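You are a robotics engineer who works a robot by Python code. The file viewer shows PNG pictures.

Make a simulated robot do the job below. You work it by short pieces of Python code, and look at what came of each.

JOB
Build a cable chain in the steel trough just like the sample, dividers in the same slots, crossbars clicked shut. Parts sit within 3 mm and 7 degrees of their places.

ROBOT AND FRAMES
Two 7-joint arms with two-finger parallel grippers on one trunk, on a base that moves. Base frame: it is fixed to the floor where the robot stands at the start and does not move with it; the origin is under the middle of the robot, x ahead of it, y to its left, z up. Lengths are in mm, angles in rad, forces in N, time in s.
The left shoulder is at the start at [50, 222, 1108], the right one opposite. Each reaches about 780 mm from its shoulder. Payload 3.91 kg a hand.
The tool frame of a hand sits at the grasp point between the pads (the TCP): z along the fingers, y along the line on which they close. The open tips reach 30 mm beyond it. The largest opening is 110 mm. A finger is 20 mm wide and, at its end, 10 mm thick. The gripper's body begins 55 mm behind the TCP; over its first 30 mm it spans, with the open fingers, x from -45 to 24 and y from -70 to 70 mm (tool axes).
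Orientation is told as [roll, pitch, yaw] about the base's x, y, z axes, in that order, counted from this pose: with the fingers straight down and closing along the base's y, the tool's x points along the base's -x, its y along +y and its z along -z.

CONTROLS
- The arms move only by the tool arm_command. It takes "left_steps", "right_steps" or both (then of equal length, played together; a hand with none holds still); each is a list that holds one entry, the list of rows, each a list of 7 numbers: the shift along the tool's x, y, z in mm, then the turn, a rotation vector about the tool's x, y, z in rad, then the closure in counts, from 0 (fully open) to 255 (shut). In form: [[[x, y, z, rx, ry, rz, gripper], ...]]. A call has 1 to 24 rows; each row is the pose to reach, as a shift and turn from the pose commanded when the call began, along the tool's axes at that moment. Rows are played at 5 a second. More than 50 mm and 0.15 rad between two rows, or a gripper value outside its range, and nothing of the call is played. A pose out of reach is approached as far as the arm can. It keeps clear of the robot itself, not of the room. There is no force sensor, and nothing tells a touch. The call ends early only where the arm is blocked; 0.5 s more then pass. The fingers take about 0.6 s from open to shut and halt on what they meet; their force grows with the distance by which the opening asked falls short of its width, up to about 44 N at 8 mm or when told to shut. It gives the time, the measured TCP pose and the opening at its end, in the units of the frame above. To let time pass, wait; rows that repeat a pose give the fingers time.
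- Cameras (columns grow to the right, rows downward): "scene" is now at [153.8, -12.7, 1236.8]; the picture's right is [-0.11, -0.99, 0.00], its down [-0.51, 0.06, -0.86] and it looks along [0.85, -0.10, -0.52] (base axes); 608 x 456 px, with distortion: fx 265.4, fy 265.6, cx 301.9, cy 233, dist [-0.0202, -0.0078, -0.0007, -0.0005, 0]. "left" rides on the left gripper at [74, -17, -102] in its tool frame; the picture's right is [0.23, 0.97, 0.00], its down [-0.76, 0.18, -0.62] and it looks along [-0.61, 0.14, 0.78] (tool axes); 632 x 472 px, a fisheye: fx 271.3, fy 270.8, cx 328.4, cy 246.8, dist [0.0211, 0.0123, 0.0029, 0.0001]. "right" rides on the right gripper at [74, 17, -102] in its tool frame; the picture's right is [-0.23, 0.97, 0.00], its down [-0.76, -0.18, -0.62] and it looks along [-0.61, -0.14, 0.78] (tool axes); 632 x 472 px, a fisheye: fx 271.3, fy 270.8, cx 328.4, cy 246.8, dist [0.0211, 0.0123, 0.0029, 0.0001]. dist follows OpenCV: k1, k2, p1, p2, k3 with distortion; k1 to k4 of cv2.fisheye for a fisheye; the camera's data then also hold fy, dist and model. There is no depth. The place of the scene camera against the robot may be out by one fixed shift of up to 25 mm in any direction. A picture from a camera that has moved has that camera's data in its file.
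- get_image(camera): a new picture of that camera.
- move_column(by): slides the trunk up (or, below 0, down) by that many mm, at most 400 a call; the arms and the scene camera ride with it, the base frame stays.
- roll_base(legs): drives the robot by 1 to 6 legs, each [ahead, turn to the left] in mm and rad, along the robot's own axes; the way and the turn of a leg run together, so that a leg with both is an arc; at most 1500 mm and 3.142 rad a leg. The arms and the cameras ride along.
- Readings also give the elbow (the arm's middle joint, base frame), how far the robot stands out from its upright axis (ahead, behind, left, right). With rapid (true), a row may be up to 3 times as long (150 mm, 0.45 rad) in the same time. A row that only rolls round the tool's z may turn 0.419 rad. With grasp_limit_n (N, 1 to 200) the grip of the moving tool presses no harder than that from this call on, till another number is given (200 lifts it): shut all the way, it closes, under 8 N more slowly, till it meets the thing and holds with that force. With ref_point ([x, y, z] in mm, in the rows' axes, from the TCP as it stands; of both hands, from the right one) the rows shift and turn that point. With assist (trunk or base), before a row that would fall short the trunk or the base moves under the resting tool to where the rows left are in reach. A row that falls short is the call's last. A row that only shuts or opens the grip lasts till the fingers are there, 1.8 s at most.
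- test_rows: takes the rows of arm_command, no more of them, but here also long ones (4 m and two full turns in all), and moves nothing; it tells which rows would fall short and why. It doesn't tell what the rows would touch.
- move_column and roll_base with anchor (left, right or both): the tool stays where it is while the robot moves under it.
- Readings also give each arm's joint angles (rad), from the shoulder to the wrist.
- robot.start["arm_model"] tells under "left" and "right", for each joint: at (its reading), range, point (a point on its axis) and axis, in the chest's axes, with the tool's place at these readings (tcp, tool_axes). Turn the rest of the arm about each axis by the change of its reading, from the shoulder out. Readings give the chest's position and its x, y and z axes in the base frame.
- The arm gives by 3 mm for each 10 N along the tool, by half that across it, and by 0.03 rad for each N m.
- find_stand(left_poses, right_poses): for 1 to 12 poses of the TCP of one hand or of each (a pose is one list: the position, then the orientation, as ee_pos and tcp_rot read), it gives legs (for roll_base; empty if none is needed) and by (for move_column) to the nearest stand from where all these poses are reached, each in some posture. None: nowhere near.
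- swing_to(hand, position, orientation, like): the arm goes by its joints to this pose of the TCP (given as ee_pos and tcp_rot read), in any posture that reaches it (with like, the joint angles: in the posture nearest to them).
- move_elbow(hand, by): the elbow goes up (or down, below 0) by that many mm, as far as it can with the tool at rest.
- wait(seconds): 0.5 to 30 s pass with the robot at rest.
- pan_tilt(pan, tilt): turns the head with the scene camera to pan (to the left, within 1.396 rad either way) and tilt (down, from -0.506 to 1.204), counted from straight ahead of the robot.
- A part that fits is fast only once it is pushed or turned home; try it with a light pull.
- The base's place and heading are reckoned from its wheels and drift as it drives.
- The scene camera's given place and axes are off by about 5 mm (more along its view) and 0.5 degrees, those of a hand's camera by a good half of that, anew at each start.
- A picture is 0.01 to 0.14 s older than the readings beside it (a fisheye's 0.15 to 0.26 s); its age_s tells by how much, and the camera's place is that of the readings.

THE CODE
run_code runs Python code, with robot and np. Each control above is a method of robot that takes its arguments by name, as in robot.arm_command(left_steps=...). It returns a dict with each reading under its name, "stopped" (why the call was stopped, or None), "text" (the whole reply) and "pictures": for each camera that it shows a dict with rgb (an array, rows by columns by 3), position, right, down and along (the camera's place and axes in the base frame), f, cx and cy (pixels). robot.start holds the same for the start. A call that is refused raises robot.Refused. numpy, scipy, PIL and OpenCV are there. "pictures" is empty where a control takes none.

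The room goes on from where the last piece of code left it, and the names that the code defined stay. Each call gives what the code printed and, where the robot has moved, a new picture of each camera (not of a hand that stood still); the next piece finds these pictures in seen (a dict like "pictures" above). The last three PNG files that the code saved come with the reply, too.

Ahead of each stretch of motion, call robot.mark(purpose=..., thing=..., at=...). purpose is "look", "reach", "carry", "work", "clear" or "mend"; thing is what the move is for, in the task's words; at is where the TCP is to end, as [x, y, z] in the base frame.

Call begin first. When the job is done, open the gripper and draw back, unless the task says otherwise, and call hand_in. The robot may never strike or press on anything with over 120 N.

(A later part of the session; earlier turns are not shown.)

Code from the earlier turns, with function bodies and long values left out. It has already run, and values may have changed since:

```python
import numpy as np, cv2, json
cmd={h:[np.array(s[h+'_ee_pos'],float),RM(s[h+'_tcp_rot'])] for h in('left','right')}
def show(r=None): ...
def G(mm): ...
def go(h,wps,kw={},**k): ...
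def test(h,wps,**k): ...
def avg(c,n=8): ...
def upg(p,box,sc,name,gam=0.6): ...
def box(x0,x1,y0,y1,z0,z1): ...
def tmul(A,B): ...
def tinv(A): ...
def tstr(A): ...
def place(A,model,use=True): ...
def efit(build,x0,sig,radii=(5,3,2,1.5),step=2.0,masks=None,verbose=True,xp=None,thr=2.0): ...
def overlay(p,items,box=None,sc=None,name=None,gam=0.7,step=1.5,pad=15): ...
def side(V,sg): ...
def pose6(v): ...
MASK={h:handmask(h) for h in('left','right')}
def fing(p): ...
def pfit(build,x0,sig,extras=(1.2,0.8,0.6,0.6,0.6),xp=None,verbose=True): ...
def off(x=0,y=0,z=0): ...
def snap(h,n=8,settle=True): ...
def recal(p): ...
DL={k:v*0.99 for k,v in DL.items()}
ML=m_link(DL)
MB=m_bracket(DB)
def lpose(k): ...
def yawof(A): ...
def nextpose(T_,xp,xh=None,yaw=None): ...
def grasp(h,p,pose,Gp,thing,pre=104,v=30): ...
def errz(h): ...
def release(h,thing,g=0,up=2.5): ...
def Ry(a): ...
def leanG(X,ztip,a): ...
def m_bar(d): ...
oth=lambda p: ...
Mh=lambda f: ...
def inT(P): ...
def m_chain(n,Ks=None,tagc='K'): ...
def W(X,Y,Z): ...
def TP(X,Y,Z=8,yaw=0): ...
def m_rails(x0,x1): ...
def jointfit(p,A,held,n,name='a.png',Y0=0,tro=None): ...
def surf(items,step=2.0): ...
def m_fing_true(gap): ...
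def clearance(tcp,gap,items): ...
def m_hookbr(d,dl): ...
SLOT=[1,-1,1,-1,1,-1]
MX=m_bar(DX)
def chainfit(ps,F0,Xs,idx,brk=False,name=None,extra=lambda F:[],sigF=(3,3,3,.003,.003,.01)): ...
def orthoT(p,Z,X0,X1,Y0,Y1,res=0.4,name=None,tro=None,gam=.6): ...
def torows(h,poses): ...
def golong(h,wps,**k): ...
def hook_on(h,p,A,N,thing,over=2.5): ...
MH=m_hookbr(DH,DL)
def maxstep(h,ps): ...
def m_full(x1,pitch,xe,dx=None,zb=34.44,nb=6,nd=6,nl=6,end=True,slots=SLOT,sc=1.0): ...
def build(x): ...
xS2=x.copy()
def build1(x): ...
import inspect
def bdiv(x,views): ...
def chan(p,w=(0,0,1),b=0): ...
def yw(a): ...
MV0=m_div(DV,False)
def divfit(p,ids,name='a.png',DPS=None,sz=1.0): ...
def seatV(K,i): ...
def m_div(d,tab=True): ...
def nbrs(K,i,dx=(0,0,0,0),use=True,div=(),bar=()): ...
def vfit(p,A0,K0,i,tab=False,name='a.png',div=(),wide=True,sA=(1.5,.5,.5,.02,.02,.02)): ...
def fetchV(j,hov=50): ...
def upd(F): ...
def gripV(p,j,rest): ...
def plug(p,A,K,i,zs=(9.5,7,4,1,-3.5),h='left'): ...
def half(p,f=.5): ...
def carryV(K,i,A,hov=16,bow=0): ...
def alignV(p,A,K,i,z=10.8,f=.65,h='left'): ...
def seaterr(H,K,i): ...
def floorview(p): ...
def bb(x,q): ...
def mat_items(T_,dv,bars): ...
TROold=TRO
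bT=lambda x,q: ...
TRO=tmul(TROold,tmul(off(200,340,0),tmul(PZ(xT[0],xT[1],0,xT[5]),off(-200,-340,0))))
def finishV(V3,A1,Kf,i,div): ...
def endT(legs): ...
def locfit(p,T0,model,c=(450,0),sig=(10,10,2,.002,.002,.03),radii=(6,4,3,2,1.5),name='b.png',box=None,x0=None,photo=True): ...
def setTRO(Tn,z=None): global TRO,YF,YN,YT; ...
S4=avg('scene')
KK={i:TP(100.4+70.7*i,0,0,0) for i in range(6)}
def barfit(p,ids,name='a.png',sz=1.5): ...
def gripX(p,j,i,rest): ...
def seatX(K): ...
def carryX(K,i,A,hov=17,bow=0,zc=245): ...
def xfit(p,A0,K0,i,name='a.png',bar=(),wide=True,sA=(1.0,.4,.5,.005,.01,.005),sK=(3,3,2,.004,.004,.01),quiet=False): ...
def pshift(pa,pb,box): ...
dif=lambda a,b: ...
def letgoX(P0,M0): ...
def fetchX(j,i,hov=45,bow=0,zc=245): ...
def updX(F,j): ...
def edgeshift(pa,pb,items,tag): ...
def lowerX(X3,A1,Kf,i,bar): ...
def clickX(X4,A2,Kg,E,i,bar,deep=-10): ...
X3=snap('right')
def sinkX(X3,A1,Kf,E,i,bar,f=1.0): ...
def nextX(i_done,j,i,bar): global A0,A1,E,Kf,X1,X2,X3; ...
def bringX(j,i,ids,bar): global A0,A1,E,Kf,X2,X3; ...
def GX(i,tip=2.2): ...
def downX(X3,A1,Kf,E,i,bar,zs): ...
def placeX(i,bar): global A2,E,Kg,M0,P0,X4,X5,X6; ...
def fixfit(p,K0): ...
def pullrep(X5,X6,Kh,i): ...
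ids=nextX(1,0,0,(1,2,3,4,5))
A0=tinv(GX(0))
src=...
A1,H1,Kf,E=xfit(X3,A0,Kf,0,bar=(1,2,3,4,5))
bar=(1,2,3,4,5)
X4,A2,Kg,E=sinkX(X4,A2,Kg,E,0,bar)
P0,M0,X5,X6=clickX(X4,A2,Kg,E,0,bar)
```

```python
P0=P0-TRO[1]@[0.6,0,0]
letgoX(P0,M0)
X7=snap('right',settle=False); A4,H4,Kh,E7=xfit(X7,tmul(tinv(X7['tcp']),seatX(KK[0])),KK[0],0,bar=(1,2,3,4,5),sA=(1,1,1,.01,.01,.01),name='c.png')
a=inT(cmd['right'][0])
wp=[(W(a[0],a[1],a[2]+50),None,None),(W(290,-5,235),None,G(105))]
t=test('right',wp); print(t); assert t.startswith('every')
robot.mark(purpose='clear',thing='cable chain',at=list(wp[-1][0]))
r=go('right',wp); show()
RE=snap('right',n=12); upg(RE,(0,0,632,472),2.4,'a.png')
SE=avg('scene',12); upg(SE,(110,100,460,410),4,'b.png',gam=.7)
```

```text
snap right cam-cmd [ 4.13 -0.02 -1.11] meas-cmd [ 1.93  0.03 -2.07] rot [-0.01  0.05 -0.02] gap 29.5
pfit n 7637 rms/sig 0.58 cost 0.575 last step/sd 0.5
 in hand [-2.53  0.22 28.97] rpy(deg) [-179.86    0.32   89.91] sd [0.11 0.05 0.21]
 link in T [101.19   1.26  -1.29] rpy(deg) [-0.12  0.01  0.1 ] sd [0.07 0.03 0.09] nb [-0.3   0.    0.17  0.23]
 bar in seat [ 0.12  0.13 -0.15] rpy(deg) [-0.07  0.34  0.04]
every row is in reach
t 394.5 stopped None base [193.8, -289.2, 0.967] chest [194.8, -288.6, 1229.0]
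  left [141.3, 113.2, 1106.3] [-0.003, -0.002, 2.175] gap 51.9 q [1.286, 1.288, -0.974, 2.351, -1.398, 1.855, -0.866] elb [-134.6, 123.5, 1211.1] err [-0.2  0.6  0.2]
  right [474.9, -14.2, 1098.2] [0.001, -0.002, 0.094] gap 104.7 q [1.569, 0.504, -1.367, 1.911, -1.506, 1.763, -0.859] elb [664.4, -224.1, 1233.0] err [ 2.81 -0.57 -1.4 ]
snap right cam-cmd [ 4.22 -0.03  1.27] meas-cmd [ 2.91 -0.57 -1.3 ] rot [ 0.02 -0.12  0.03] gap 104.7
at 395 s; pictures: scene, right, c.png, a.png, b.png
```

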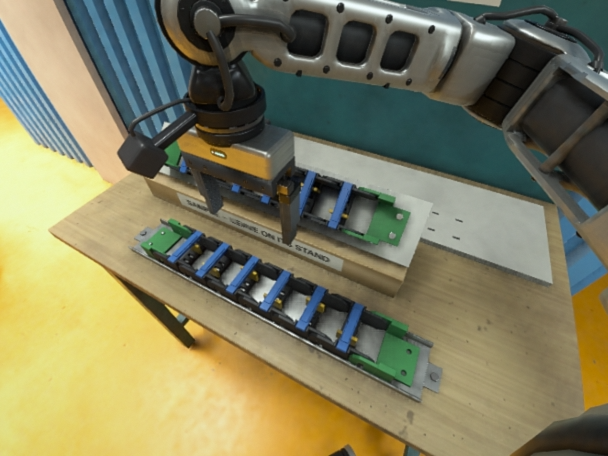

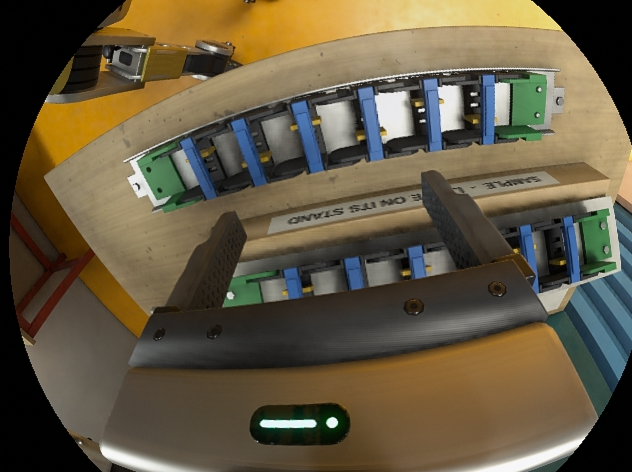

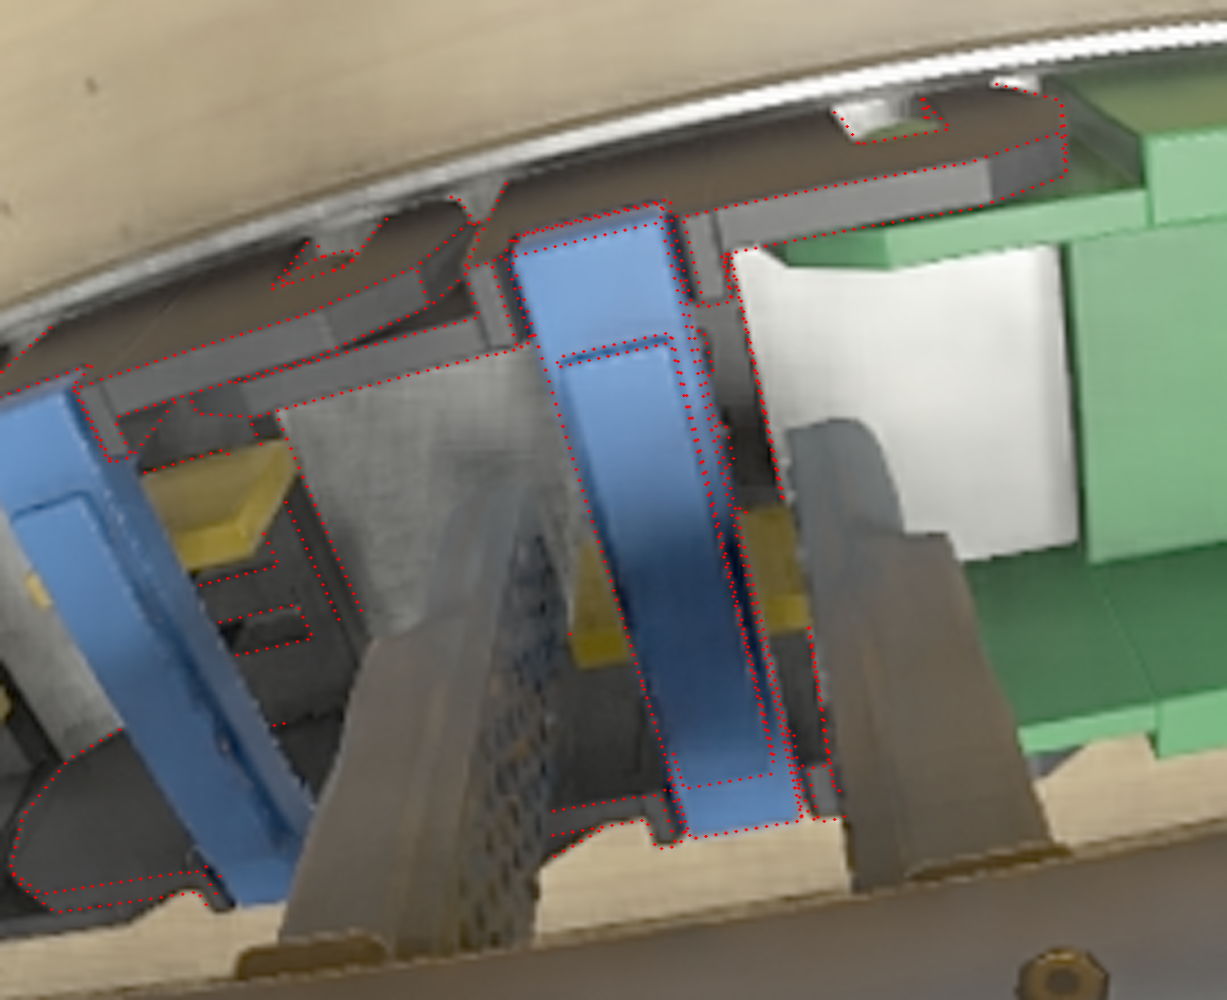

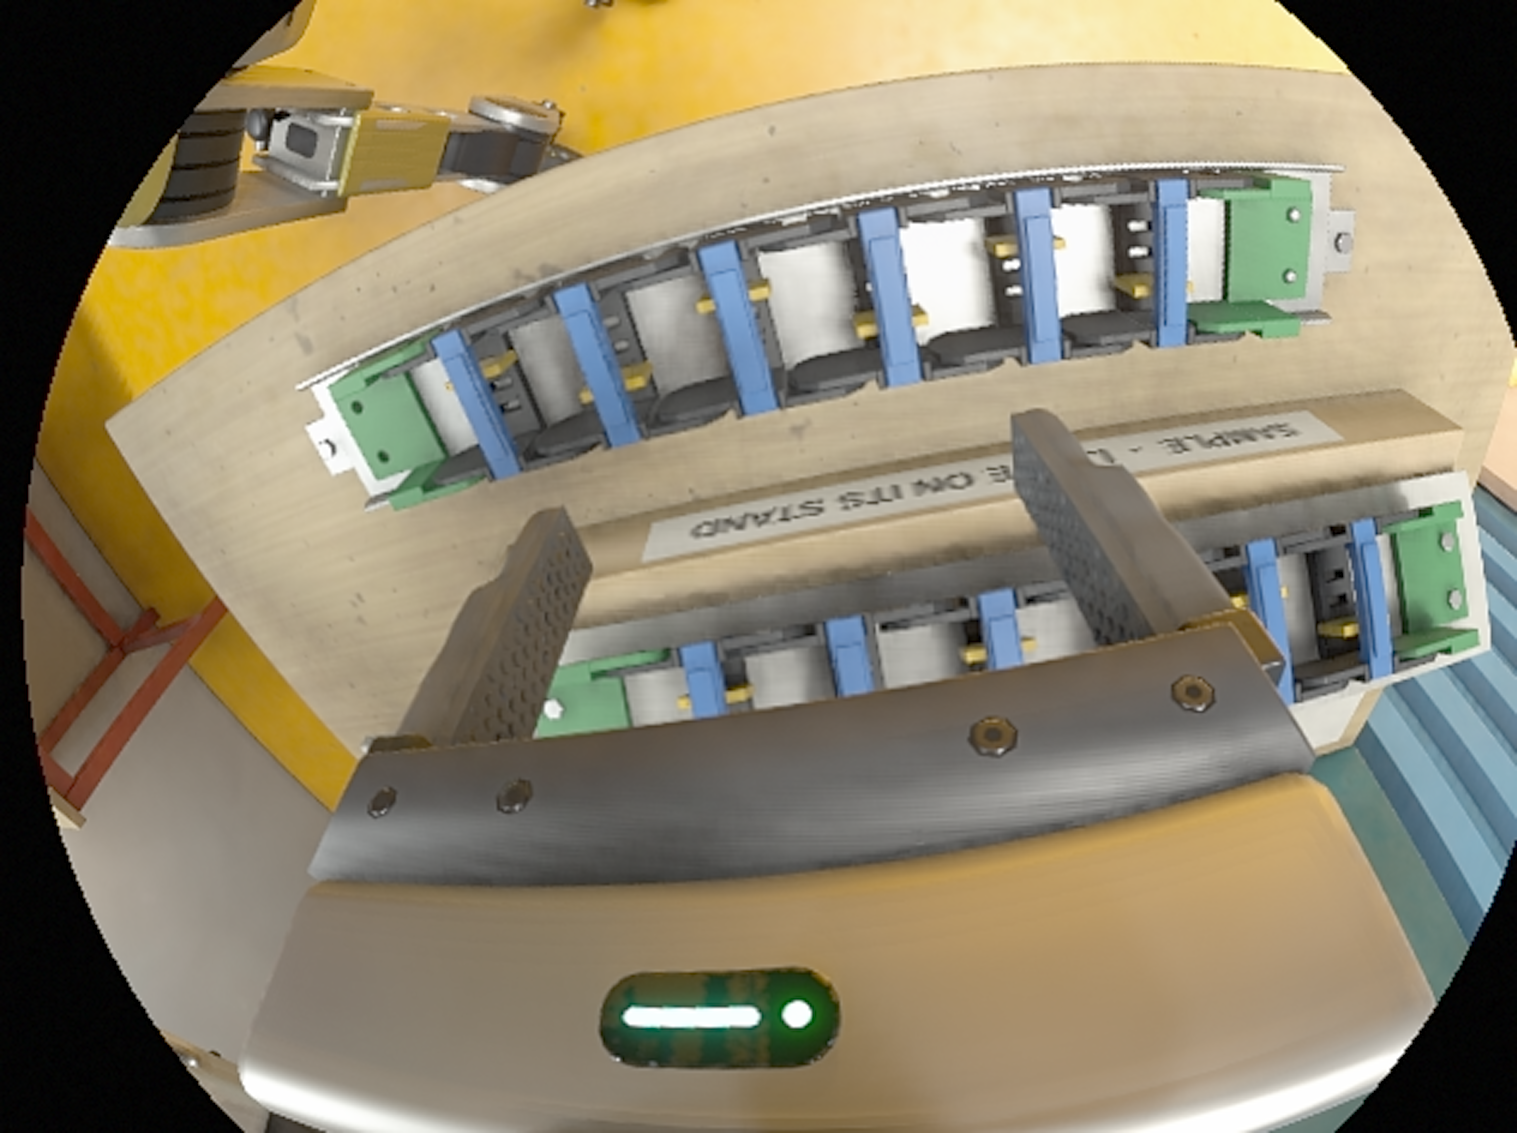

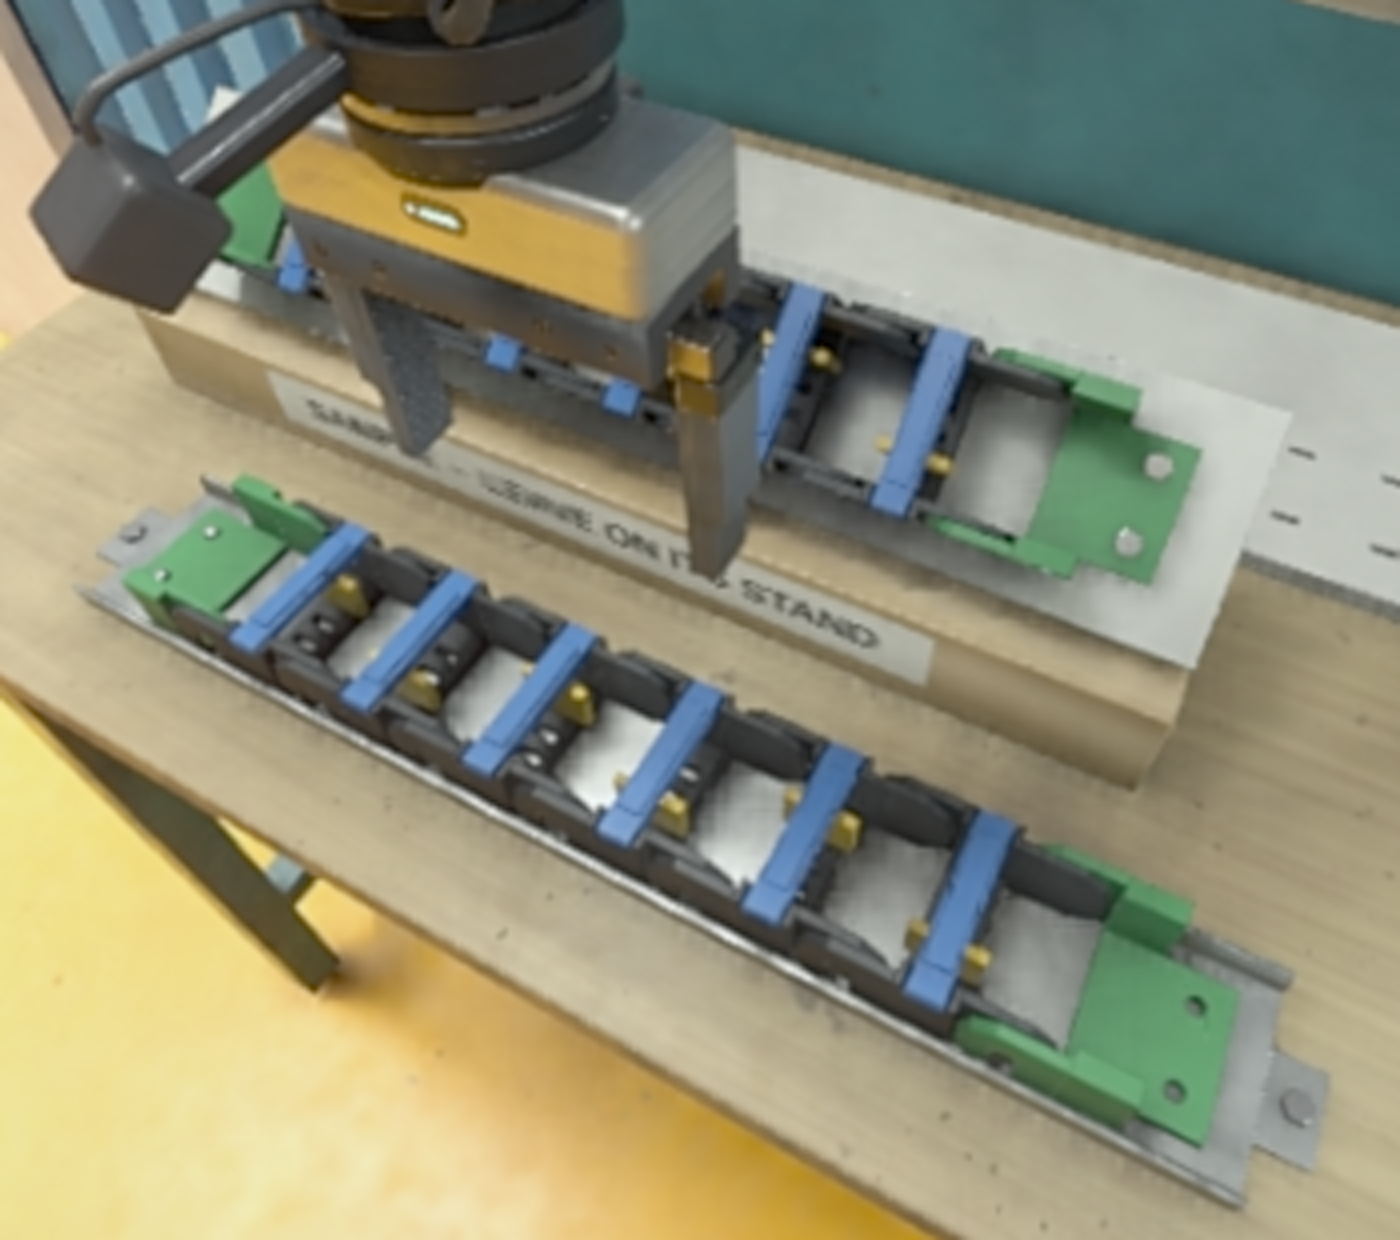

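```python
X0=[0]+[101.4+70.8*i for i in range(6)]+[101.4+354+101.4]
def parts(x,T_):
    it=[]; Ps=[]
    for k in range(8):
        v=x[6+6*k:12+6*k]; A=tmul(T_,tmul(off(X0[k]),pose6(v))); Ps.append(A)
        it+=place(A,MB if k==0 else MH if k==7 else ML,'K%d'%k)
        if 0<k<7:
            w=x[54+4*(k-1):58+4*(k-1)]
            it+=place(tmul(A,off(0,0,DL['Hn']-.3)),MX,'X%d'%k)+place(tmul(A,tmul(off(w[0],SLOT[k-1]*14+w[1],DL['tf']),pose6([0,0,0,w[2],0,w[3]]))),MV0,'V%d'%k)
    return it,Ps
Tof=lambda x:tmul(TRO,tmul(off(280),tmul(pose6(x[:6]),off(-280))))
b=lambda x:[(RE,parts(x,Tof(x))[0]+sum([place(TRO,[(side(box(-30,580,44.5,48,-3,13),s),'o')],False) for s in(1,-1)],[])+fing(RE))]
x=np.zeros(78)
x,sd=efit(b,x,np.r_[3,3,3,.005,.005,.01,np.zeros(72)],radii=(4,3,2))
sg=np.r_[3,3,3,.005,.005,.01,[1.5,1.5,.7,.01,.01,.02]*8,[1,1,.05,.05]*6]
x,sd=pfit(b,x,sg,xp=np.zeros(78),extras=(1,.7,.6))
print('common',x[:3],np.degrees(x[3:6]))
for k in range(8): v=x[6+6*k:12+6*k]; print(['fixed','1','2','3','4','5','6','end'][k],v[:3].round(1),np.degrees(v[3:]).round(1))
print('dividers dx,dy,roll,yaw'); print(np.c_[x[54:].reshape(6,4)[:,:2].round(1),np.degrees(x[54:].reshape(6,4)[:,2:]).round(1)])
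overlay(*b(x)[0],name='a.png',step=3,box=(115,55,570,225),sc=4)
upg(RE,(115,55,570,225),4,'b.png')
```

```text
n 4039 med|e| 0.36 inl 0.68
pfit n 19148 rms/sig 0.56 cost 0.517 last step/sd 0.6
common [-1.04  0.92 -1.34] [-0.21 -0.1  -0.03]
fixed [-1.8  0.1 -0.2] [0.3 1.  0.2]
1 [ 0.4 -0.3  0.5] [ 0.1 -1.   0.1]
2 [ 0.2  0.2 -0. ] [ 0.1 -0.6  0.1]
3 [ 0.6  0.3 -0.1] [ 0.  -0.7 -0. ]
4 [ 0.2  0.3 -0.2] [-0.4  0.1  0.2]
5 [ 0.3 -0.3  0.2] [-0.7 -0.1 -0.2]
6 [-0.1 -0.   0.2] [-0.3  0.4 -0. ]
end [-0.1 -0.1 -0.3] [-0.1 -0.  -0. ]
dividers dx,dy,roll,yaw
[[ 0.8 -0.1 -0.2  0.2]
 [ 0.3 -0.4 -1.  -0.6]
 [ 0.5  0.5  0.8  0.4]
 [ 0.2  0.1  1.1 -0.3]
 [ 0.1  0.5  0.4 -0. ]
 [-0.1 -0.   0.1  0. ]]
at 395 s; pictures: a.png, b.png
```

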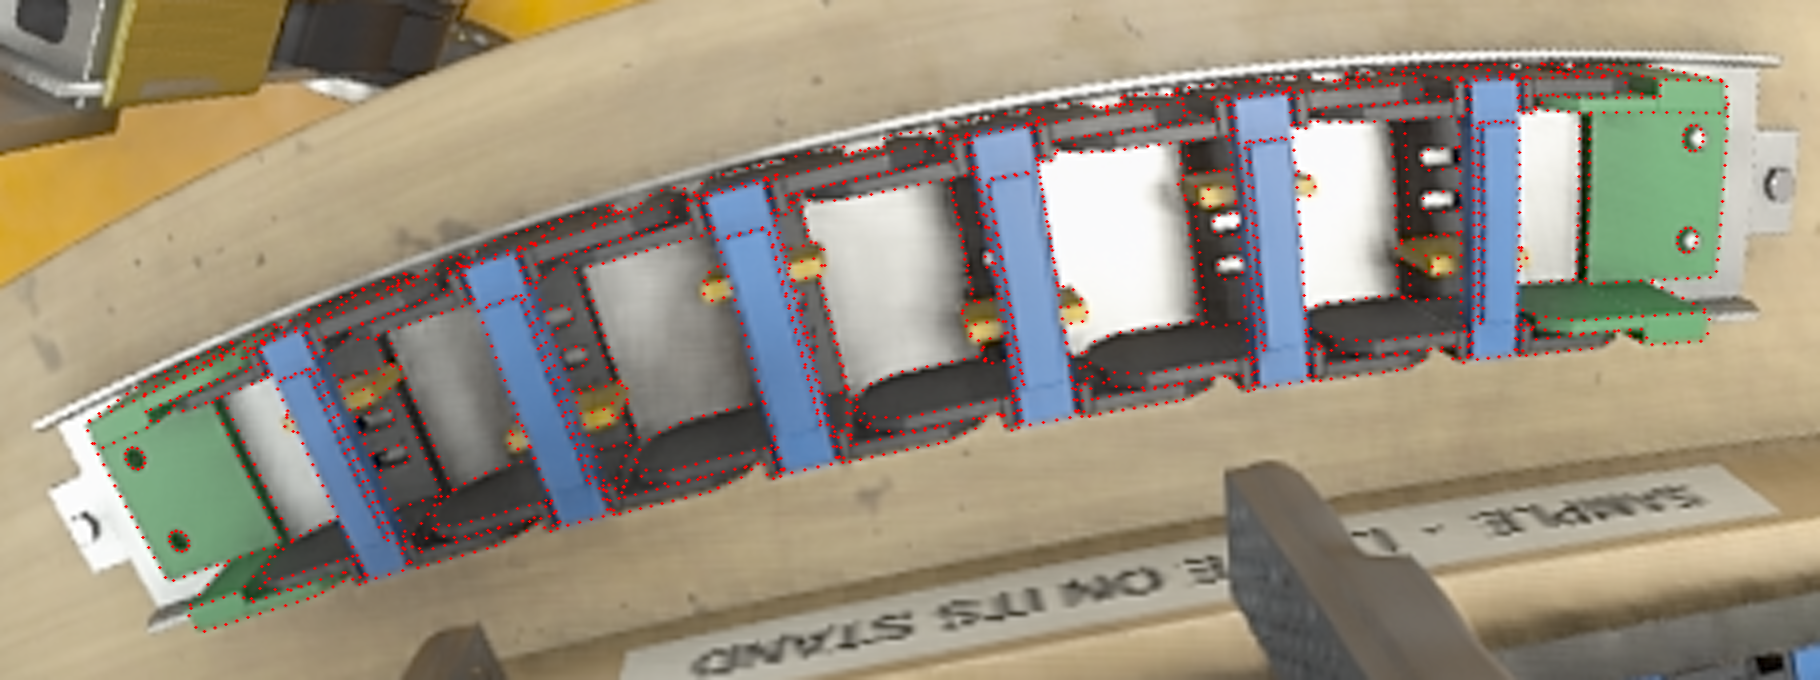

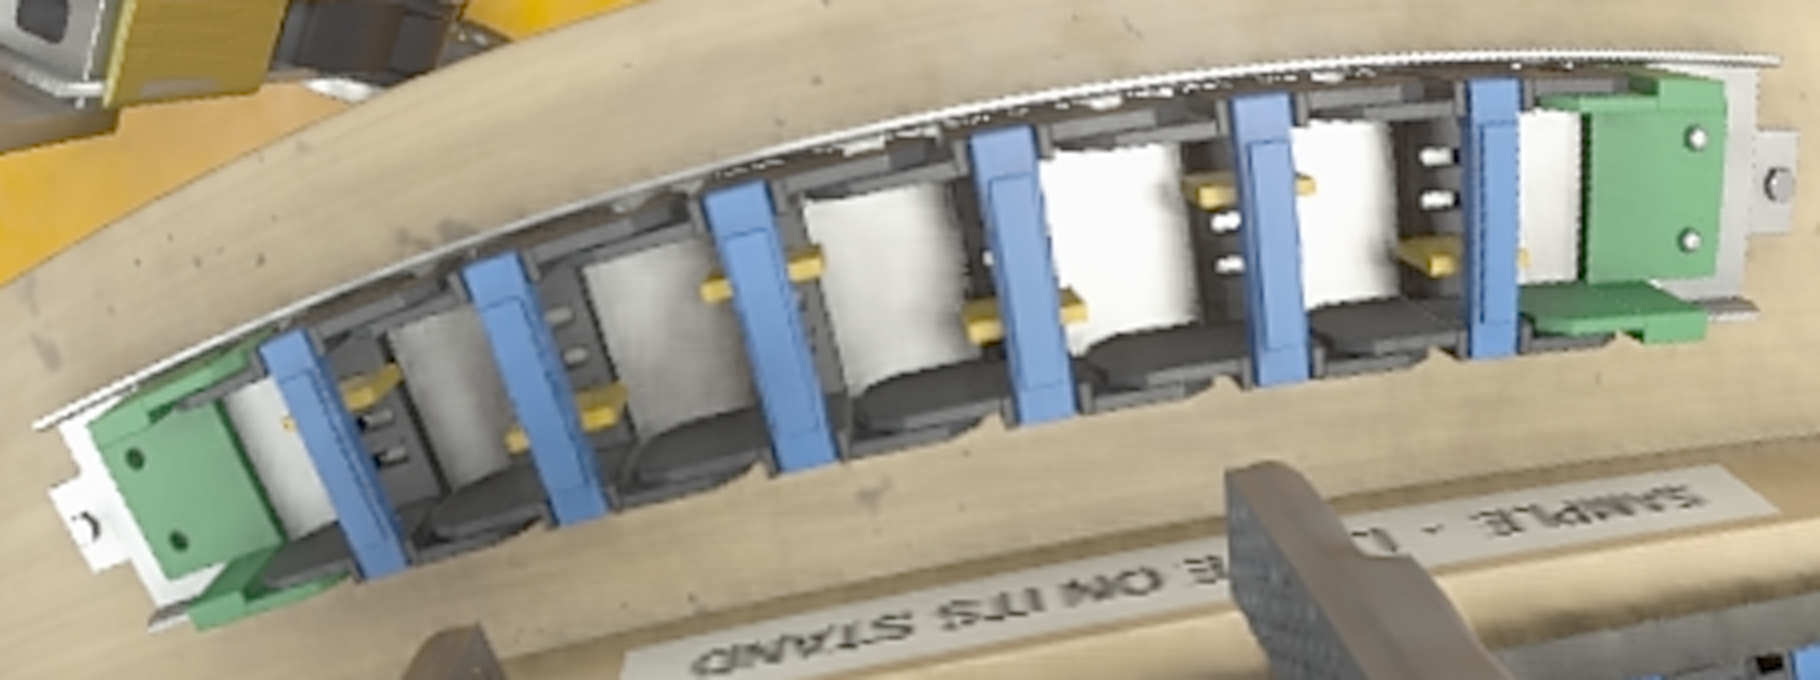

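```python
print(xS2)
ST=tmul(tinv(TROold),pose6(xS2[:6])); print(tstr(ST))
def fullfit(p,T0,nb=6,occ=[],name=None,mask=None):
    q=dict(p)
    if mask is not None: q['mask']=mask
    def b(x):
        A=tmul(T0,tmul(off(280),tmul(pose6(x[:6]),off(-280))))
        return [(q,place(A,m_full(101.4+x[6],70.8+x[7],101.4+x[8],zb=34.2,nb=nb))+occ(A))]
    x=np.zeros(9)
    x,sd=efit(b,x,[12,12,12,.02,.02,.02,0,0,0],radii=(7,5,3,2,1.5),verbose=False)
    x,sd=pfit(b,x,[12,12,12,.02,.02,.02,2,1,2],xp=np.zeros(9))
    print(x[:3].round(1),np.degrees(x[3:6]).round(2),'x1 %.1f pitch %.2f xe %.1f total %.1f'%(101.4+x[6],70.8+x[7],101.4+x[8],556.8+x[6]+5*x[7]+x[8]),sd[6:].round(2))
    if name: overlay(*b(x)[0],name=name,step=3)
    return x
print(MASK['right'].dtype,MASK['right'].shape,MASK['right'][240,316],MASK['right'][450,316])
mk=np.full((456,608),MASK['right'][240,316],MASK['right'].dtype); mk2=mk.copy(); mk2[100:262,255:368]=MASK['right'][450,316]
rail=lambda A:sum([place(A,[(side(box(-30,580,44.5,48,-3,13),s),'o')],False) for s in(1,-1)],[])
board=lambda A:place(A,[(box(-60,620,-70,70,-8,-.3),'o')],False)
xa=fullfit(SE,TRO,occ=rail,name='a.png',mask=mk)
xb=fullfit(S4,tmul(TRO,(ST[0]+TRO[1].T@(TRO[1]@xa[:3]),ST[1])),occ=board,name='b.png',mask=mk2)
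```

```text
[648.05 358.97 973.92   0.69  -0.    -1.52   0.99  -0.03  -1.23   0.96  -0.    -0.    -0.    -0.08   0.66  -0.13  -0.    -0.    -0.     0.11   0.66  -0.13
  -0.    -0.     0.    -0.62  -0.19   2.82  -0.     0.    -0.     0.17  -0.08  -1.37  -0.    -0.     0.     0.56  -1.01  -0.83   0.     0.    -0.     0.05
   0.94  -0.87   0.     0.     0.    -0.14   0.33  -0.5    0.     0.     0.  ]
[-88.56 176.65 109.32] rpy(deg) [39.78 -0.03  0.27]
bool (472, 632) True False
pfit n 11363 rms/sig 0.51 cost 0.444 last step/sd 0.5
[-1.  -5.4  1.4] [ 0.42  0.3  -0.39] x1 102.2 pitch 70.70 xe 100.8 total 556.6 [0.3  0.09 0.18]
pfit n 2564 rms/sig 0.44 cost 0.344 last step/sd 0.1
[-1.7  0.9  0. ] [ 1.13  0.53 -0.6 ] x1 102.5 pitch 70.28 xe 101.9 total 555.9 [0.74 0.31 0.88]
at 395 s; pictures: a.png, b.png
```

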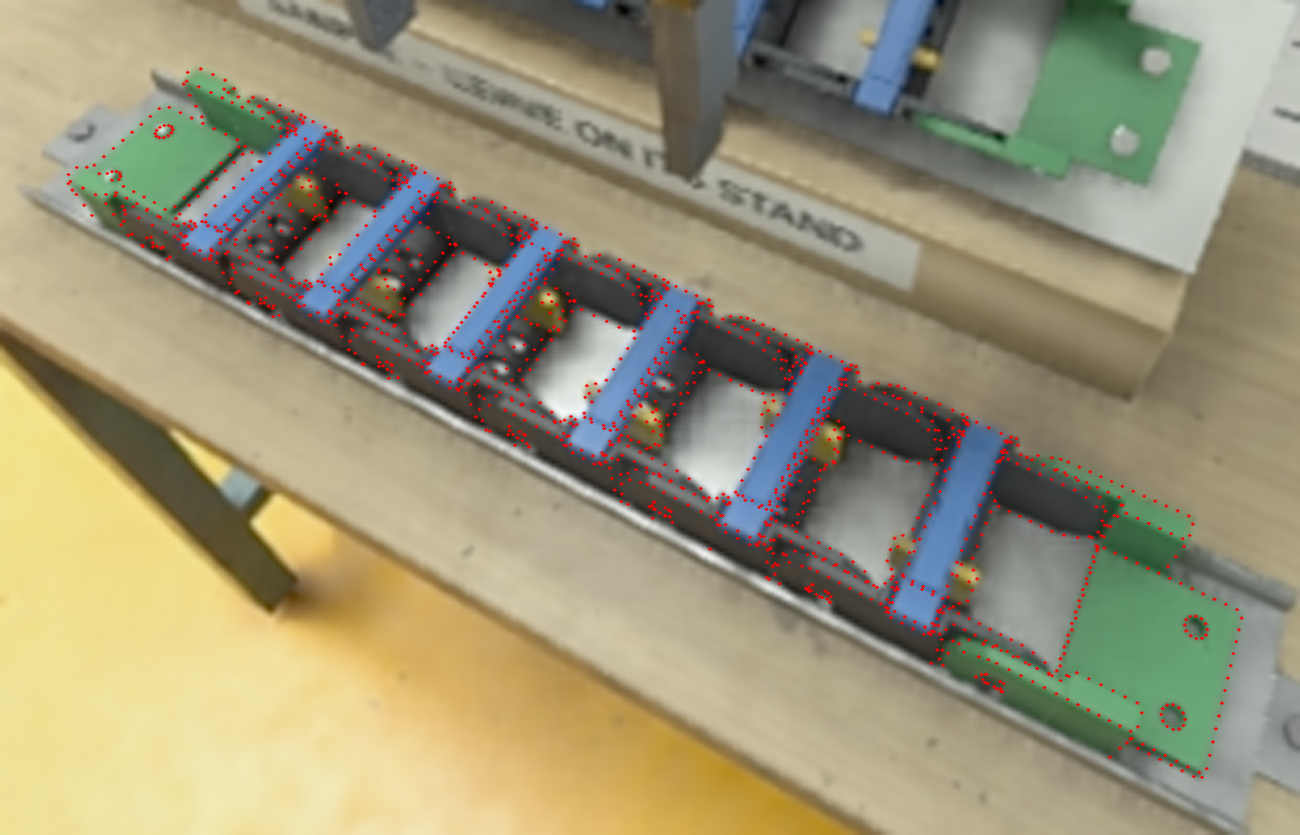

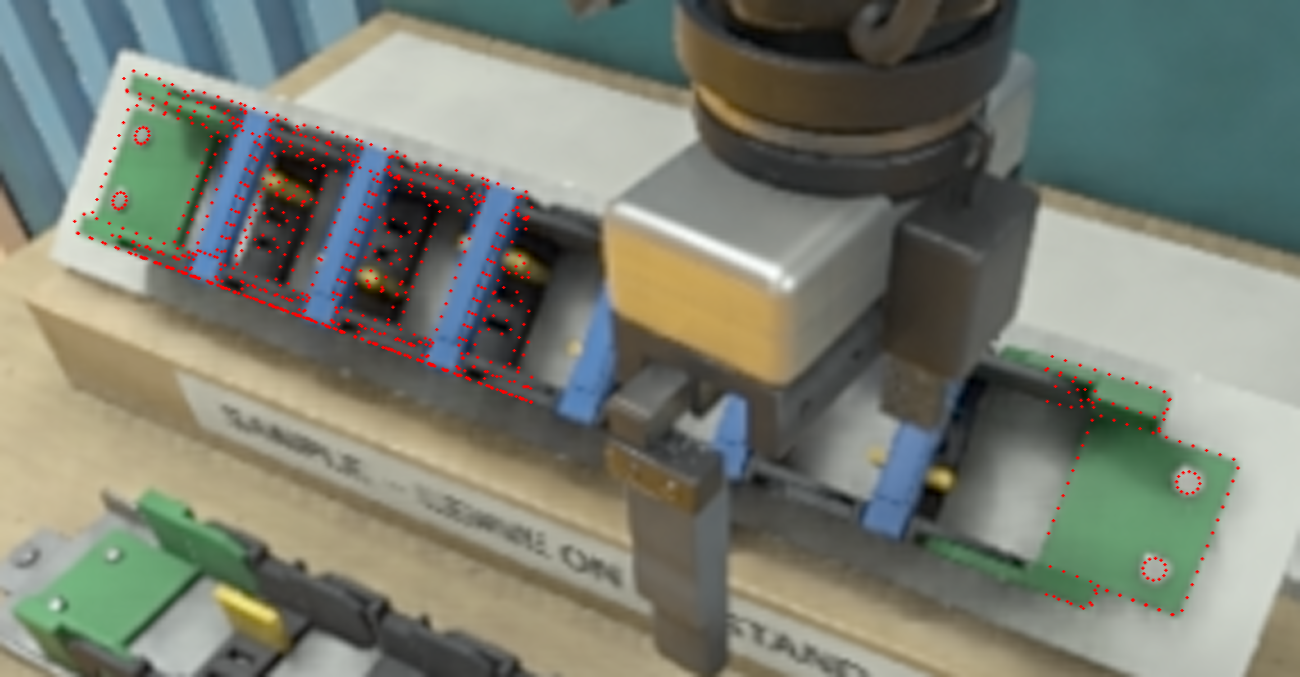

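Request:
hand_in()

```text
Handed in.
```

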